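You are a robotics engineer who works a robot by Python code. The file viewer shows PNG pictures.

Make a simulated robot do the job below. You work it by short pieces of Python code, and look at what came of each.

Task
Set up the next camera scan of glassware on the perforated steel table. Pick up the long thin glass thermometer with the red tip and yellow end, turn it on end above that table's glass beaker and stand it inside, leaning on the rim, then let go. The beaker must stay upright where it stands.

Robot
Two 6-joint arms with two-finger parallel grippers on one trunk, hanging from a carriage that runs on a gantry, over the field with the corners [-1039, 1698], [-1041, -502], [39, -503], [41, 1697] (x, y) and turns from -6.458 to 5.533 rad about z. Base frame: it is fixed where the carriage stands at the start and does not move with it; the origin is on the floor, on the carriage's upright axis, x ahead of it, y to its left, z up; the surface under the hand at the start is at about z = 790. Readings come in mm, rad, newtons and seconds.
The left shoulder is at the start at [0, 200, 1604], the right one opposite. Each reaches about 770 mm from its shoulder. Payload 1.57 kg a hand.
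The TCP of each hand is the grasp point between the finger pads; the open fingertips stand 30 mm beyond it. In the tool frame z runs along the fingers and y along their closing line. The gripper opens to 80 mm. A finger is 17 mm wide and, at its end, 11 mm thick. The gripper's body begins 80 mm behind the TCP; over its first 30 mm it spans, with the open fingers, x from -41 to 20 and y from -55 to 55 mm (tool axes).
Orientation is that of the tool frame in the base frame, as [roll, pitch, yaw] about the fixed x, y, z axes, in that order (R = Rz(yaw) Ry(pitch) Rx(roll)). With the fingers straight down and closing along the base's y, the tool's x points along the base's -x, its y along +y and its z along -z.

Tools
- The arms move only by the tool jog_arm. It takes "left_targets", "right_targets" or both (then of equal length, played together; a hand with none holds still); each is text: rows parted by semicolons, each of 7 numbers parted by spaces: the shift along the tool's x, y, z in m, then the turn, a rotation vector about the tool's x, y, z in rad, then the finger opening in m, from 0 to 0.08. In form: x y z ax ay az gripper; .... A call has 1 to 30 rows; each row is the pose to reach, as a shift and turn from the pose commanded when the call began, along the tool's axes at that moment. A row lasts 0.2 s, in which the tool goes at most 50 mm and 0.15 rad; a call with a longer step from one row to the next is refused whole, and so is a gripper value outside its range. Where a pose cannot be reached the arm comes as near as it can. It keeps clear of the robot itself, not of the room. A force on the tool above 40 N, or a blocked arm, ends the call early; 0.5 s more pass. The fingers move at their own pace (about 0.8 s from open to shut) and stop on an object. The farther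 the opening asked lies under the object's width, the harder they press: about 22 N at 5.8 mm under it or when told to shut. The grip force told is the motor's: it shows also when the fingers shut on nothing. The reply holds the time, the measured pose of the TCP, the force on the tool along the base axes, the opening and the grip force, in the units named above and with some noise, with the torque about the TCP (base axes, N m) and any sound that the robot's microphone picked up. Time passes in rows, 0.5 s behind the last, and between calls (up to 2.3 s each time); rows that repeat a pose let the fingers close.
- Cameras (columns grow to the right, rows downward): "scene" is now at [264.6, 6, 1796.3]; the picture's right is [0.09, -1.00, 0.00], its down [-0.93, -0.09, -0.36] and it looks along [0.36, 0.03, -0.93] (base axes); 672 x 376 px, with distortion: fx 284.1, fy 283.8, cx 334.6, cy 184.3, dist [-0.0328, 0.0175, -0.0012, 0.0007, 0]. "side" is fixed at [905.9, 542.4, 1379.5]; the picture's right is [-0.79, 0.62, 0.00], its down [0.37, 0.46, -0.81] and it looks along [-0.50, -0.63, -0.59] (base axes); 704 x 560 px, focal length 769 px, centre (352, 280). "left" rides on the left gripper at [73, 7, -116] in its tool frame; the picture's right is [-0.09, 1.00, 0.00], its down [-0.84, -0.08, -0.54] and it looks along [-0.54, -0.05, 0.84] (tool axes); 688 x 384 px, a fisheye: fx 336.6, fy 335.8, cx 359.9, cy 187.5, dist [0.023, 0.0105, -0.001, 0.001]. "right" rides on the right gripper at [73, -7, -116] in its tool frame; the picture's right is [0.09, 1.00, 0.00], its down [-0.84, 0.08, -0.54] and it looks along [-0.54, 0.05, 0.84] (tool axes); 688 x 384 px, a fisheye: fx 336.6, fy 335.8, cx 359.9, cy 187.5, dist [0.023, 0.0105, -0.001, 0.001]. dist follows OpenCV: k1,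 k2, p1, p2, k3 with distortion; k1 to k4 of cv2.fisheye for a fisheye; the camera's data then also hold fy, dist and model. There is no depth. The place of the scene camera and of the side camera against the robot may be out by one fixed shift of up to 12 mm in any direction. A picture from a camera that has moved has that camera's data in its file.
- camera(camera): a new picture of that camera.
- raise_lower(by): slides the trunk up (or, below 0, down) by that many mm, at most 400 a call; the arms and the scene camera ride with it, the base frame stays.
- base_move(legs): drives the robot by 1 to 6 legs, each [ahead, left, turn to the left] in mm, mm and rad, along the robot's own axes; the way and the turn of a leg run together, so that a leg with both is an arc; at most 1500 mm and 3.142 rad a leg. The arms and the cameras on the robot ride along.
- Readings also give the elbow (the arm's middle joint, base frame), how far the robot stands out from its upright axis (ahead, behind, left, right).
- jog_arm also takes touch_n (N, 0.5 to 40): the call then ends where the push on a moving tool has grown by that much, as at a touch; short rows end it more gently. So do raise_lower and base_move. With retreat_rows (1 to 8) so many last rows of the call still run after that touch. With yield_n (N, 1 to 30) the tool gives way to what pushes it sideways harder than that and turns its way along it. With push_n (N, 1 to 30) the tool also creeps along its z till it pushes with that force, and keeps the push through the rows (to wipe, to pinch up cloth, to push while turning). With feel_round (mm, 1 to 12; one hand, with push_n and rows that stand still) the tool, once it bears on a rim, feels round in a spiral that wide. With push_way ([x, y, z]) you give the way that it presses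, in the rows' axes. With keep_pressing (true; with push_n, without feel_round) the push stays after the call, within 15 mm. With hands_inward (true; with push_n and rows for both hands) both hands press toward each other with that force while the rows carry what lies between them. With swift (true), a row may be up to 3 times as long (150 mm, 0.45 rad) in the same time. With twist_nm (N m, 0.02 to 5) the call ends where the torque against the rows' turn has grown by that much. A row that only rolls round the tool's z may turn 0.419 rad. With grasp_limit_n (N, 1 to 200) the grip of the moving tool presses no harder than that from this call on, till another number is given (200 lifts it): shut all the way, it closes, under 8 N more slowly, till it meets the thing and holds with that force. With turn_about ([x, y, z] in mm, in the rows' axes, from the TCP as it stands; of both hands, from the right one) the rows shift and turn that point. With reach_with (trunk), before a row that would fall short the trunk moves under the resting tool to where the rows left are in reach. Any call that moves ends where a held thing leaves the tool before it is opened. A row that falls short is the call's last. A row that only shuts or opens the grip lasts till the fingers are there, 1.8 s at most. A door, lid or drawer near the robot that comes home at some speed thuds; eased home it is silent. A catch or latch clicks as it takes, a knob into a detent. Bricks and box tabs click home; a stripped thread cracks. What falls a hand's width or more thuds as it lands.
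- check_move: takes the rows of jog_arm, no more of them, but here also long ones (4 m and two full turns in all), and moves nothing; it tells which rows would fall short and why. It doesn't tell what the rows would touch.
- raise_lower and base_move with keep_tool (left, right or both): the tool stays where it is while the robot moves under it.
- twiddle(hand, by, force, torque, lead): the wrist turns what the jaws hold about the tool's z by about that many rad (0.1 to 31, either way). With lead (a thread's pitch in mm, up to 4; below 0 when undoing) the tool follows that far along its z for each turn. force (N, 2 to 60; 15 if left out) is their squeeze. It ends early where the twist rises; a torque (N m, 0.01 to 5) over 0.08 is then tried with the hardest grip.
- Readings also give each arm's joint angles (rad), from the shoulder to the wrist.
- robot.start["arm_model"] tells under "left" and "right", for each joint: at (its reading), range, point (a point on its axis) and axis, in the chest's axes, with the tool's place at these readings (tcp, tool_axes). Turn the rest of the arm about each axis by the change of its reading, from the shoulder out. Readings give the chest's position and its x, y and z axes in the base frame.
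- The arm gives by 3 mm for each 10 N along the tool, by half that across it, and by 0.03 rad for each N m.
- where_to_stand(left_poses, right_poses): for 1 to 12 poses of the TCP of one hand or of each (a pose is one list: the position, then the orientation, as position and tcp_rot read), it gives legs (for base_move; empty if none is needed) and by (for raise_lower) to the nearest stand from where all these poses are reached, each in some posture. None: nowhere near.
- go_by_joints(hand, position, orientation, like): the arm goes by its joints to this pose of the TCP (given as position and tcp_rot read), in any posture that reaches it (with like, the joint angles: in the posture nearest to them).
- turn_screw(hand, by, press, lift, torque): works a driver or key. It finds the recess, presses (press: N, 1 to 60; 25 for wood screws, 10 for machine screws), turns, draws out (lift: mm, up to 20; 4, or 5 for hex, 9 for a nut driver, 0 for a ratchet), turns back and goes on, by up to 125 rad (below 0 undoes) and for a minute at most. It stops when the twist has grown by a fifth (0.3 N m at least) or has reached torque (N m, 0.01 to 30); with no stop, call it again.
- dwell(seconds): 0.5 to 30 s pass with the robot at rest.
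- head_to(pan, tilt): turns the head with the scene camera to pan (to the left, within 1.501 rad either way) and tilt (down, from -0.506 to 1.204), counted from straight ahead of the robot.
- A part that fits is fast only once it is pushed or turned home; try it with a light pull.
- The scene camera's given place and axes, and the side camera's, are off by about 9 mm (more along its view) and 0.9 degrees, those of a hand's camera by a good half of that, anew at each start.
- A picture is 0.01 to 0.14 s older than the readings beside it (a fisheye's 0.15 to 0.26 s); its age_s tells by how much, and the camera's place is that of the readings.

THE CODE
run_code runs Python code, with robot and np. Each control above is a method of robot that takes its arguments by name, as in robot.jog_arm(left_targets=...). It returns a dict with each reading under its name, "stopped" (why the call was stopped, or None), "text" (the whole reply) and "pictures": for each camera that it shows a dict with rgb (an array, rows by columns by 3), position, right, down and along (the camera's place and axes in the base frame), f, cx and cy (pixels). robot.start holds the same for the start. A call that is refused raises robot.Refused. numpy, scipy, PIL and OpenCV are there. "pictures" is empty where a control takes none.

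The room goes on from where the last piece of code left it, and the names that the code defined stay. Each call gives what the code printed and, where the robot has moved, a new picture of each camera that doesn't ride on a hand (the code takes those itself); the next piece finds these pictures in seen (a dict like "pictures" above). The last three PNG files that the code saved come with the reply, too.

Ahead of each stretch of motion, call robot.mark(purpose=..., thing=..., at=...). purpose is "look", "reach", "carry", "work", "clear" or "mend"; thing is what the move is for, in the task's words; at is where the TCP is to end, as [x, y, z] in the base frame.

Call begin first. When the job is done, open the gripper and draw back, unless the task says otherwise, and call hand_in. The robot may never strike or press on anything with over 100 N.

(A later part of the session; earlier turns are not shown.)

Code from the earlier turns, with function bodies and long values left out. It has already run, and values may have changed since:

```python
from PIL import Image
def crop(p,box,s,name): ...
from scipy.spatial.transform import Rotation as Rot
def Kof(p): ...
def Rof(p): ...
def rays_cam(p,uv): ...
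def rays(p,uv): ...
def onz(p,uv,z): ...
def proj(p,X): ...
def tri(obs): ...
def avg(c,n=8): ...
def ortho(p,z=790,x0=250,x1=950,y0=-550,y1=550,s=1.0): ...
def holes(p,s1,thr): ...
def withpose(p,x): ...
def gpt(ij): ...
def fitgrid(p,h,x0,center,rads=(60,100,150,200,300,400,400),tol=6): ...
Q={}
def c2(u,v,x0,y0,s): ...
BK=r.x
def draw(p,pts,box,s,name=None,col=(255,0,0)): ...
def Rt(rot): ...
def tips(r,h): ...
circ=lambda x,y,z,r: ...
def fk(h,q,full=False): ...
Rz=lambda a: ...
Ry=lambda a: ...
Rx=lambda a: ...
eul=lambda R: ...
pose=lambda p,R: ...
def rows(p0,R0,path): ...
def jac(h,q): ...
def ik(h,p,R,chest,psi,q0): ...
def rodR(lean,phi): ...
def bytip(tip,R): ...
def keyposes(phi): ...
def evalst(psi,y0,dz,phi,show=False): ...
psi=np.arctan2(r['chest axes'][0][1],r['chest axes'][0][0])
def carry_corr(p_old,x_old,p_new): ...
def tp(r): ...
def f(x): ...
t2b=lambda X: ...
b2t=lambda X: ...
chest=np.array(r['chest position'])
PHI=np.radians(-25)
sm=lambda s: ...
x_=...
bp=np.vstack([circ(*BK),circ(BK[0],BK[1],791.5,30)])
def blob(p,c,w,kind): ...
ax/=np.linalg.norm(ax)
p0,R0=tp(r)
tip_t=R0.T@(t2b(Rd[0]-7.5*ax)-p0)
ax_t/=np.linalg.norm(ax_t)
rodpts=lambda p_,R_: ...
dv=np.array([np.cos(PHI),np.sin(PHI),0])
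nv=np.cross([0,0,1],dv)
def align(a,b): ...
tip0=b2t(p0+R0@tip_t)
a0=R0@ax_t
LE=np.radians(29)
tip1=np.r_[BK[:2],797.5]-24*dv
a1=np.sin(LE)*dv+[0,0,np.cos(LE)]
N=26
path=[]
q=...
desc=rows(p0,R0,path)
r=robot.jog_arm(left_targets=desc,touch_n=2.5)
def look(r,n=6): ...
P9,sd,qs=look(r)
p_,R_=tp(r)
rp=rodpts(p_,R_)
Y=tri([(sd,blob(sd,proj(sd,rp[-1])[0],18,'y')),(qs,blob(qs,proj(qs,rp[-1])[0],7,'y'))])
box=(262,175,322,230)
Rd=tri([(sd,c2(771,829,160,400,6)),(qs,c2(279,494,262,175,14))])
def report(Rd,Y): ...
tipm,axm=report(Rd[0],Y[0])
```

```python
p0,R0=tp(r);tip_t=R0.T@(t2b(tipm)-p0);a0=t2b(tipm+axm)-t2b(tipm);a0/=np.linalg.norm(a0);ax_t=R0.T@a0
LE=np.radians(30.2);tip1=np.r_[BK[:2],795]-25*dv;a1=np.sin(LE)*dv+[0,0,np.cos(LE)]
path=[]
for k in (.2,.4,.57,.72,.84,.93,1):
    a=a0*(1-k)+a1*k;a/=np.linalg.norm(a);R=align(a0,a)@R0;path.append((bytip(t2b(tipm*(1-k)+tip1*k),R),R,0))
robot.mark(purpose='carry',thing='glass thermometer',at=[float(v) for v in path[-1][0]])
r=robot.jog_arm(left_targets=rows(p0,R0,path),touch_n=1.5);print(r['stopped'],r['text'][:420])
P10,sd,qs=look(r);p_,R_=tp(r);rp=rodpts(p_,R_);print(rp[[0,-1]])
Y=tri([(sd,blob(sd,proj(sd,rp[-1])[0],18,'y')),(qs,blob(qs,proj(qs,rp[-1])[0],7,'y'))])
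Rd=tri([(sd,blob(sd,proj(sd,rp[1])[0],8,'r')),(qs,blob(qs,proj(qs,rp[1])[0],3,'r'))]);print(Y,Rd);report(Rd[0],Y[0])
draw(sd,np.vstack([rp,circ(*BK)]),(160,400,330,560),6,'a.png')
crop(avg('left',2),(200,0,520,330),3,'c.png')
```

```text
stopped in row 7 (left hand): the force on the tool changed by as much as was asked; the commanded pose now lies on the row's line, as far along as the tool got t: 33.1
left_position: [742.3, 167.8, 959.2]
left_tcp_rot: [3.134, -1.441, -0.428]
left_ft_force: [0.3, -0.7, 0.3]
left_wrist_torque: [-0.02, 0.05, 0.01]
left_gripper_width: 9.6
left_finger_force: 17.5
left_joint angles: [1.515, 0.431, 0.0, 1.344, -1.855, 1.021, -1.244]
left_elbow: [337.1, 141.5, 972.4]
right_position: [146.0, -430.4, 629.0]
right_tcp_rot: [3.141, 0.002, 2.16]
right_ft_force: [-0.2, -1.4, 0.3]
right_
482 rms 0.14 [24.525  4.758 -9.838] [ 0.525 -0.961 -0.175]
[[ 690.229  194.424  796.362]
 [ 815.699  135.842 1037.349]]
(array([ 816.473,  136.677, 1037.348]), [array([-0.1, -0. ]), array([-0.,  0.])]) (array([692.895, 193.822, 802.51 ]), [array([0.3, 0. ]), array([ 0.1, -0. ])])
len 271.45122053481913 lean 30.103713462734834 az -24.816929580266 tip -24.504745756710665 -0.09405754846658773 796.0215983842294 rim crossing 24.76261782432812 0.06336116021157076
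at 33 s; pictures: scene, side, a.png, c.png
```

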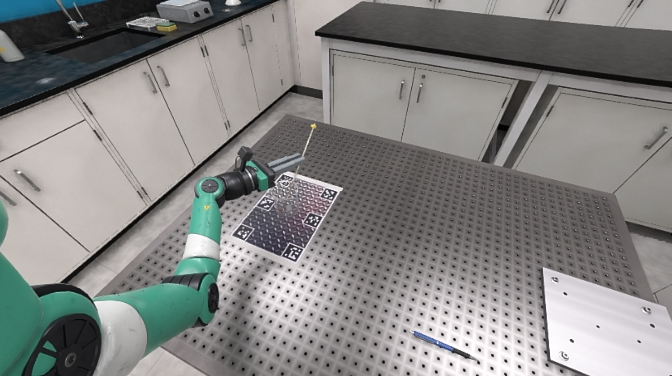

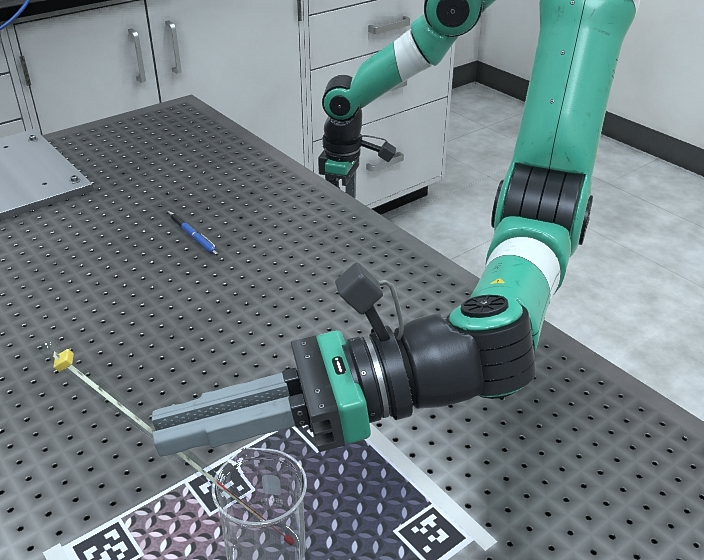

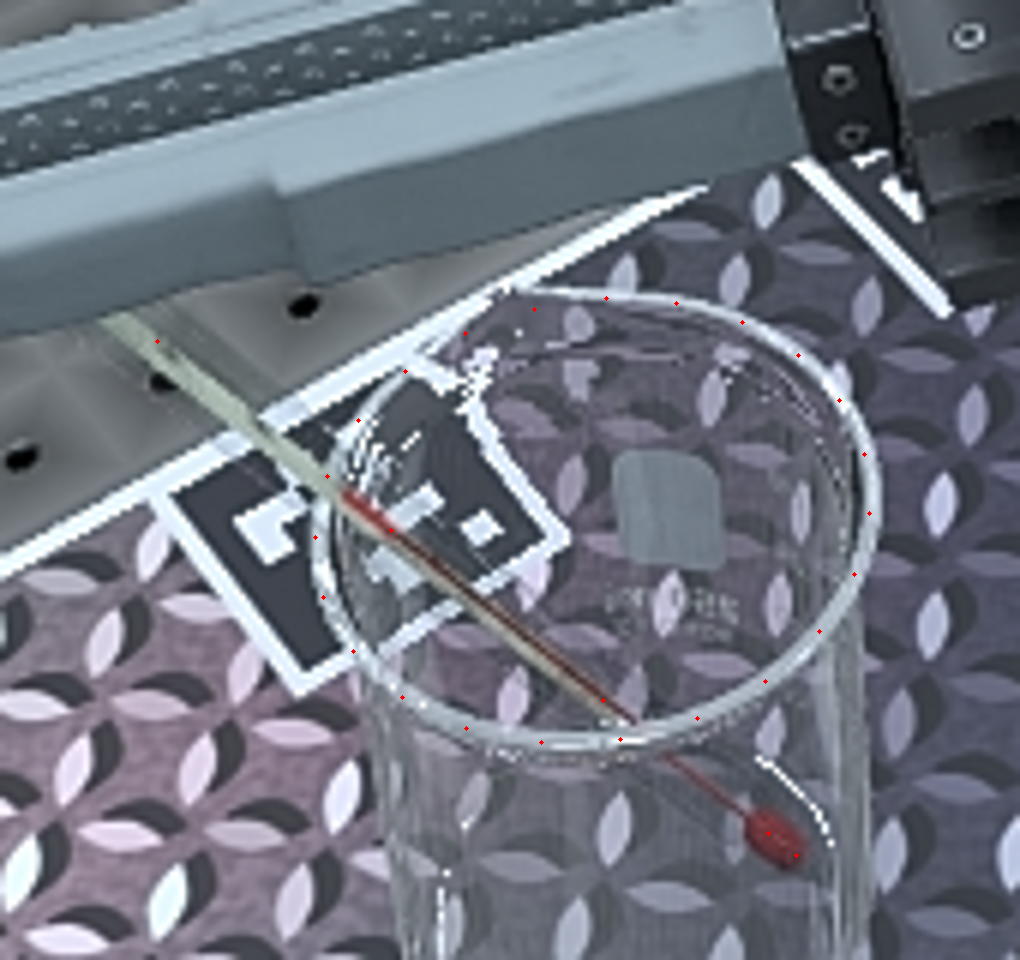

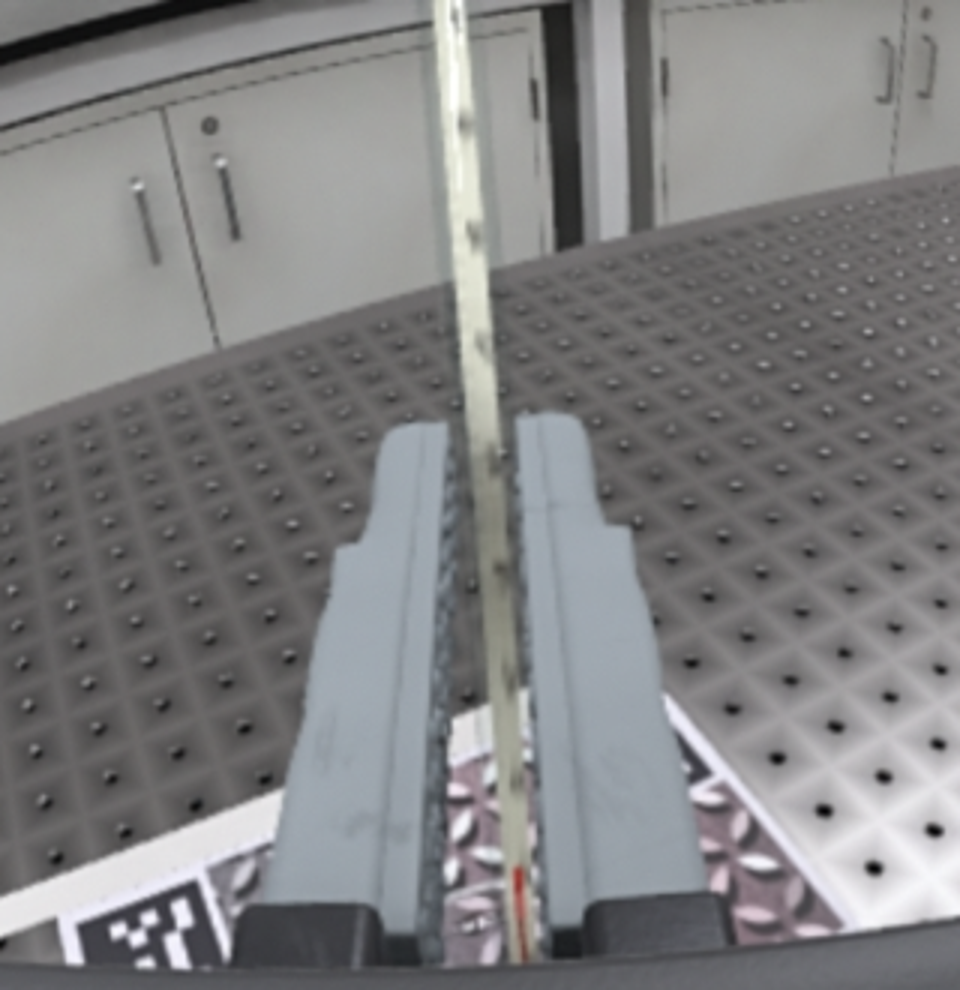

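```python
robot.mark(purpose='clear',thing='glass thermometer',at=[float(v) for v in p_])
r=robot.jog_arm(left_targets='0 0 0 0 0 0 0.014; 0 0 0 0 0 0 0.022; 0 0 0 0 0 0 0.04');print(r['stopped'],r['text'])
P11,sd,qs=look(r)
crop(sd,(0,300,400,560),3,'a.png')
```

```text
None t: 34.4
left_position: [742.1, 169.4, 959.0]
left_tcp_rot: [3.093, -1.437, -0.386]
left_ft_force: [0.6, 0.1, -0.5]
left_mean force: [-0.07, 0.05, 0.23]
left_wrist_torque: [-0.01, 0.01, -0.04]
left_gripper_width: 39.8
left_finger_force: 0.1
left_joint angles: [1.518, 0.433, 0.0, 1.347, -1.862, 1.026, -1.232]
left_elbow: [335.6, 143.8, 973.4]
right_position: [145.9, -430.4, 629.0]
right_tcp_rot: [3.141, 0.002, 2.16]
right_ft_force: [-0.1, -1.0, 0.1]
right_mean force: [-0.04, -0.02, 0.12]
right_wrist_torque: [0.0, 0.04, -0.03]
right_gripper_width: 80.1
right_finger_force: 0.0
right_joint angles: [-0.208, 0.67, 0.0, 0.283, 0.0, -0.953, 0.208]
right_elbow: [23.5, -310.1, 1016.6]
left joints allow a turn about the tool's z of: [1.745, -4.189]
trunk travel left (down, up): [-234.0, 402.0]
robot x, y, heading: [36.5, -51.5, -0.986]
stands out: [423.0, 94.0, 752.0, 274.0]
chest position: [35.9, -49.5, 1234.9]
chest axes: [[0.5566, -0.8308, 0.0], [0.8308, 0.5566, 0.0], [0.0, 0.0, 1.0]]
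head pan, tilt: [1.4, 0.801]
481 rms 0.13 [24.698  4.56  -9.733] [ 0.537 -0.951 -0.169]
at 34 s; pictures: scene, side, a.png
```

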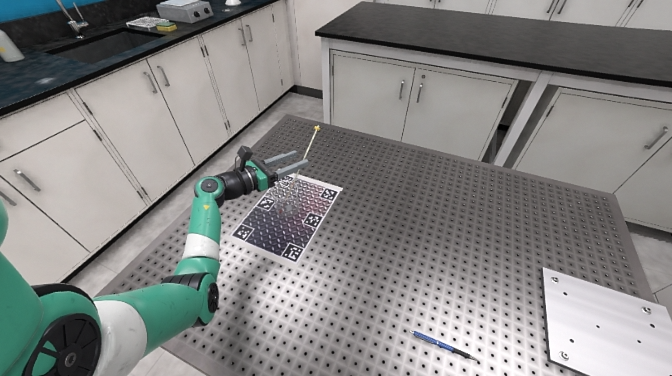

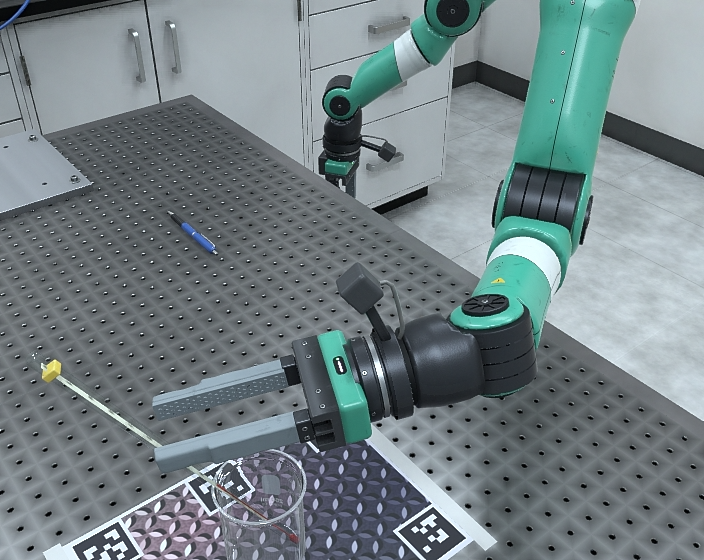

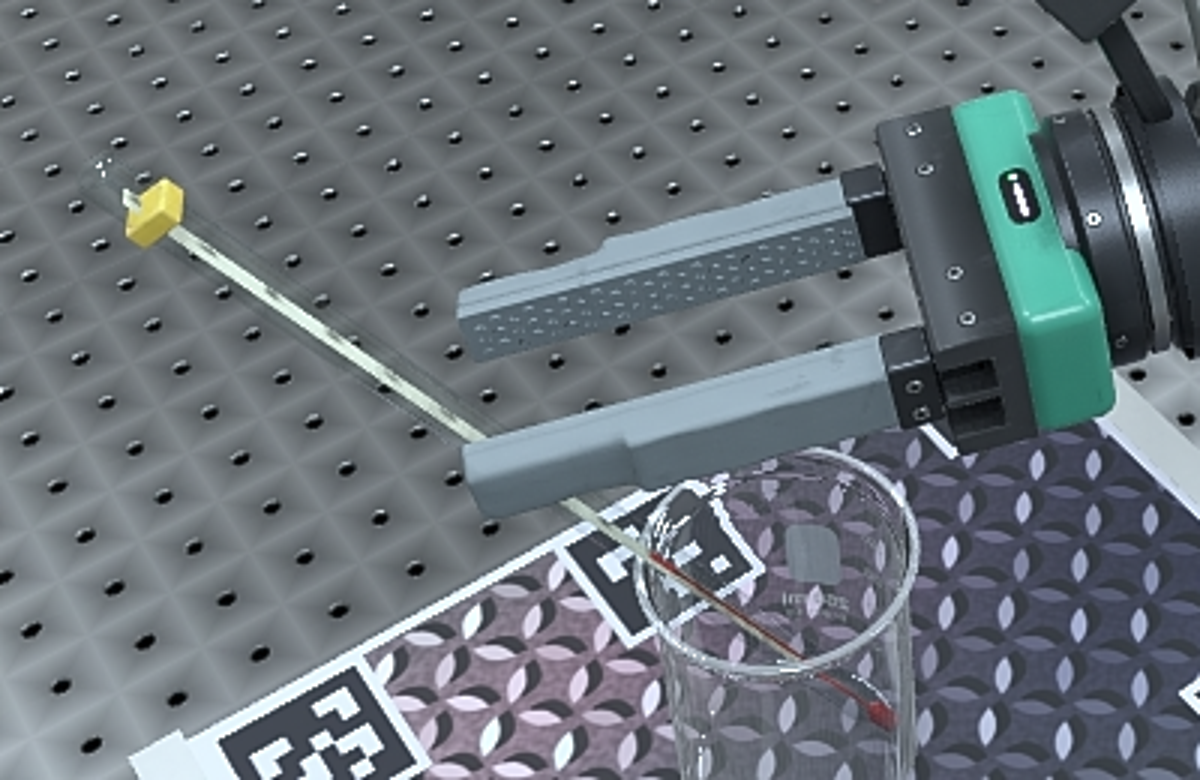

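```python
p0,R0=tp(r);D=-dv*95+np.array([0,0,95.])
path=[(p0+D*sm(i/8),R0,min(.08,.04+.008*i)) for i in range(1,9)]
print(ik('left',path[-1][0],R0,chest,psi,r['left_joint angles'])[:2])
ret=rows(p0,R0,path);ck=robot.check_move(left_targets=ret)['text'];print(ck)
if 'every row' in ck:
    robot.mark(purpose='clear',thing='glass thermometer',at=[float(v) for v in path[-1][0]])
    r=robot.jog_arm(left_targets=ret);print(r['stopped'],r['text'][:330])
    y_before=blob(sd,(51,371),18,'y')
    P12,sd,qs=look(r)
    print(y_before,blob(sd,(51,371),18,'y'))
    Y=tri([(sd,blob(sd,(51,371),18,'y')),(qs,blob(qs,(317,128),7,'y'))])
    Rd=tri([(sd,blob(sd,(294,538),8,'r')),(qs,blob(qs,(280,210),3,'r'))]);print(Y,Rd);report(Rd[0],Y[0])
    draw(sd,circ(*BK),(160,400,330,560),6,'a.png');crop(qs,(230,100,360,250),6,'b.png');crop(avg('left',2),(0,0,688,384),2,'c.png')
```

```text
(array([ 1.745,  0.38 ,  0.   ,  1.852, -1.91 ,  1.368, -0.843]), np.float64(0.062146738954730704))
every row is in reach
None t: 36.5
left_position: [655.3, 209.6, 1054.4]
left_tcp_rot: [3.091, -1.434, -0.381]
left_ft_force: [-0.4, 0.6, 0.1]
left_wrist_torque: [-0.01, 0.02, -0.01]
left_gripper_width: 79.9
left_finger_force: 0.0
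left_joint angles: [1.744, 0.38, 0.0, 1.861, -1.916, 1.368, -0.833]
left_elbow: [304.8, 160.4, 965.0]
right_position: [145.9, 
504 rms 0.14 [24.762  4.55  -9.627] [ 0.538 -0.946 -0.162]
[ 51.696 370.444] [ 51.738 370.435]
(array([ 824.199,  131.225, 1028.433]), [array([-0.1, -0. ]), array([-0.,  0.])]) (array([688.848, 194.927, 803.24 ]), [array([0.6, 0.1]), array([ 0.2, -0.1])])
len 270.3518255857736 lean 33.59541702763684 az -25.20388815915423 tip -29.02788010855596 -0.7761745737858117 796.9923114978687 rim crossing 26.776656065817267 -0.9747569523880234
at 36 s; pictures: scene, side, a.png, b.png, c.png
```

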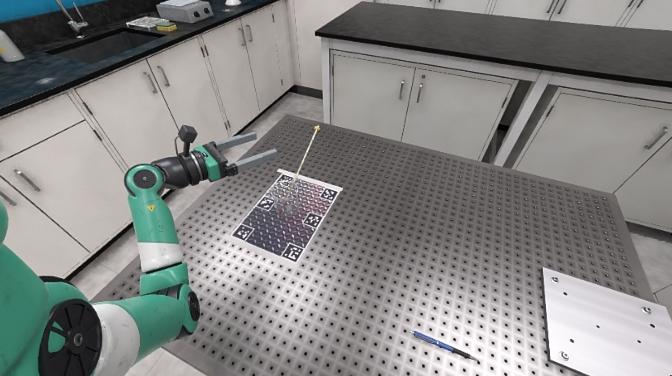

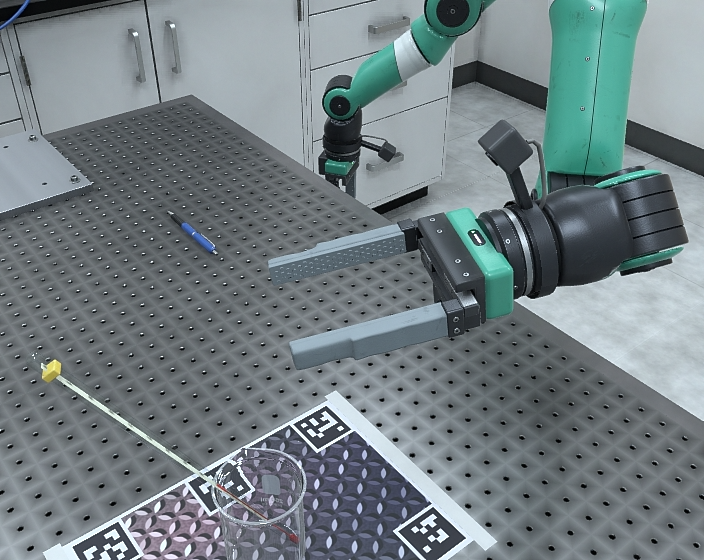

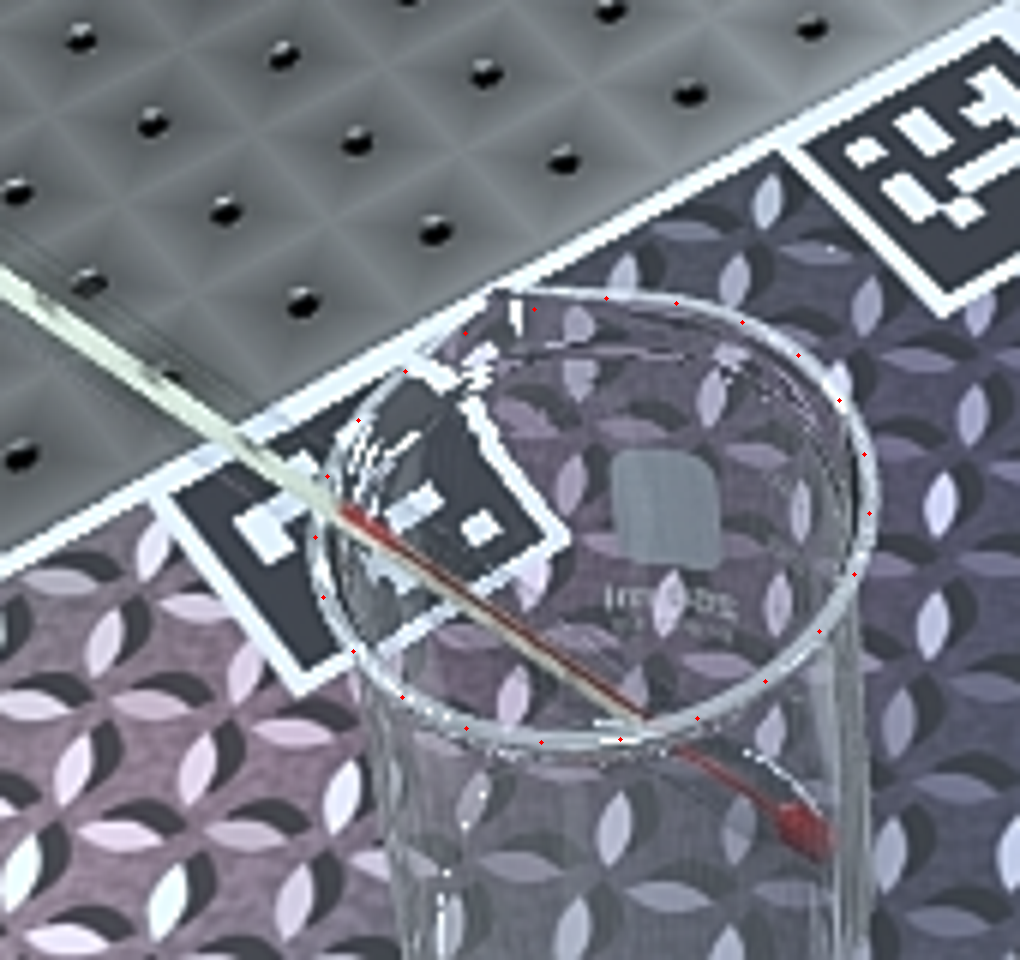

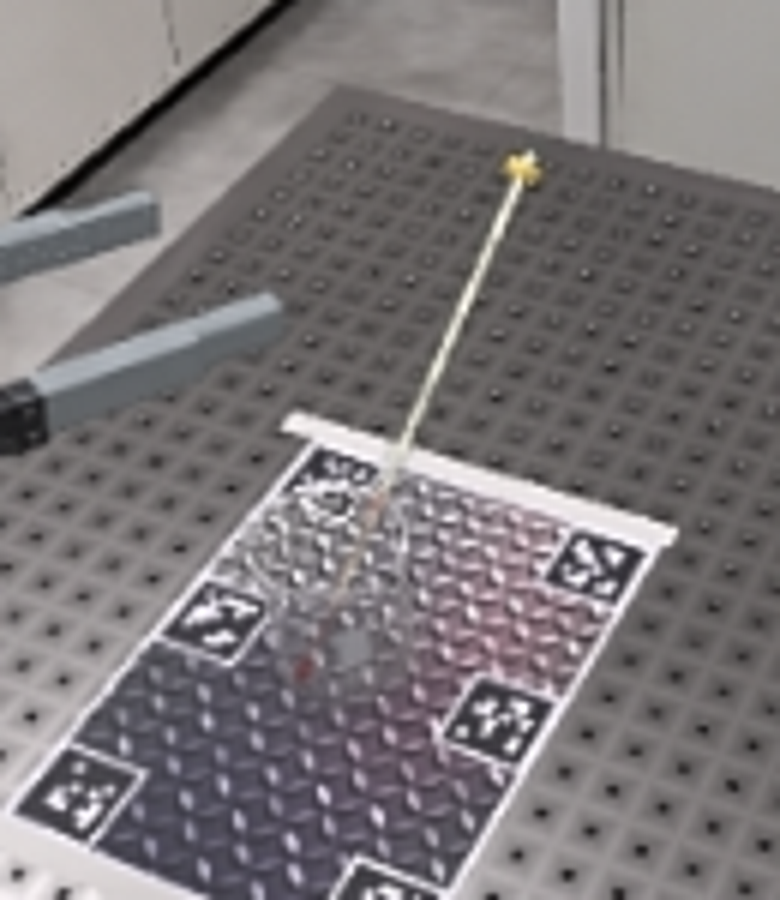

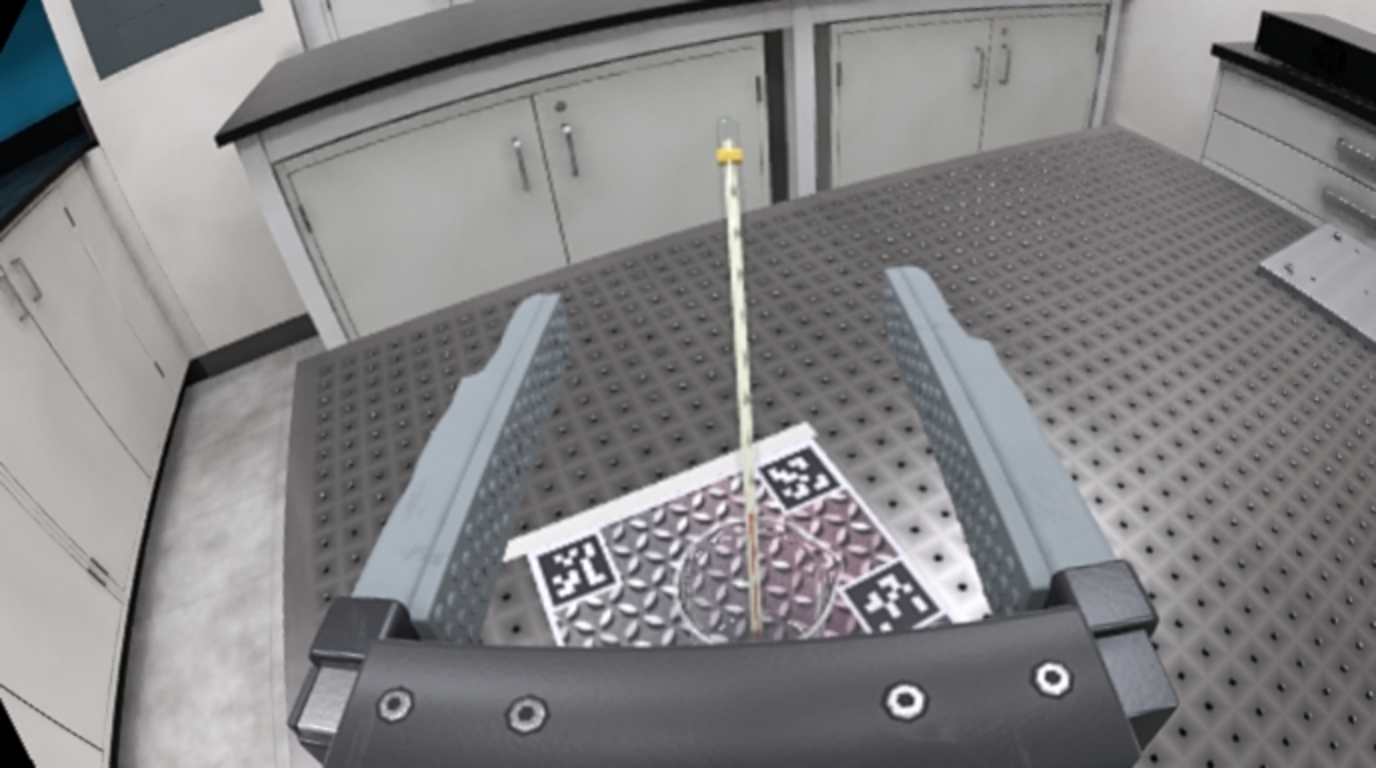

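Request:
hand_in()

```text
Handed in.
```

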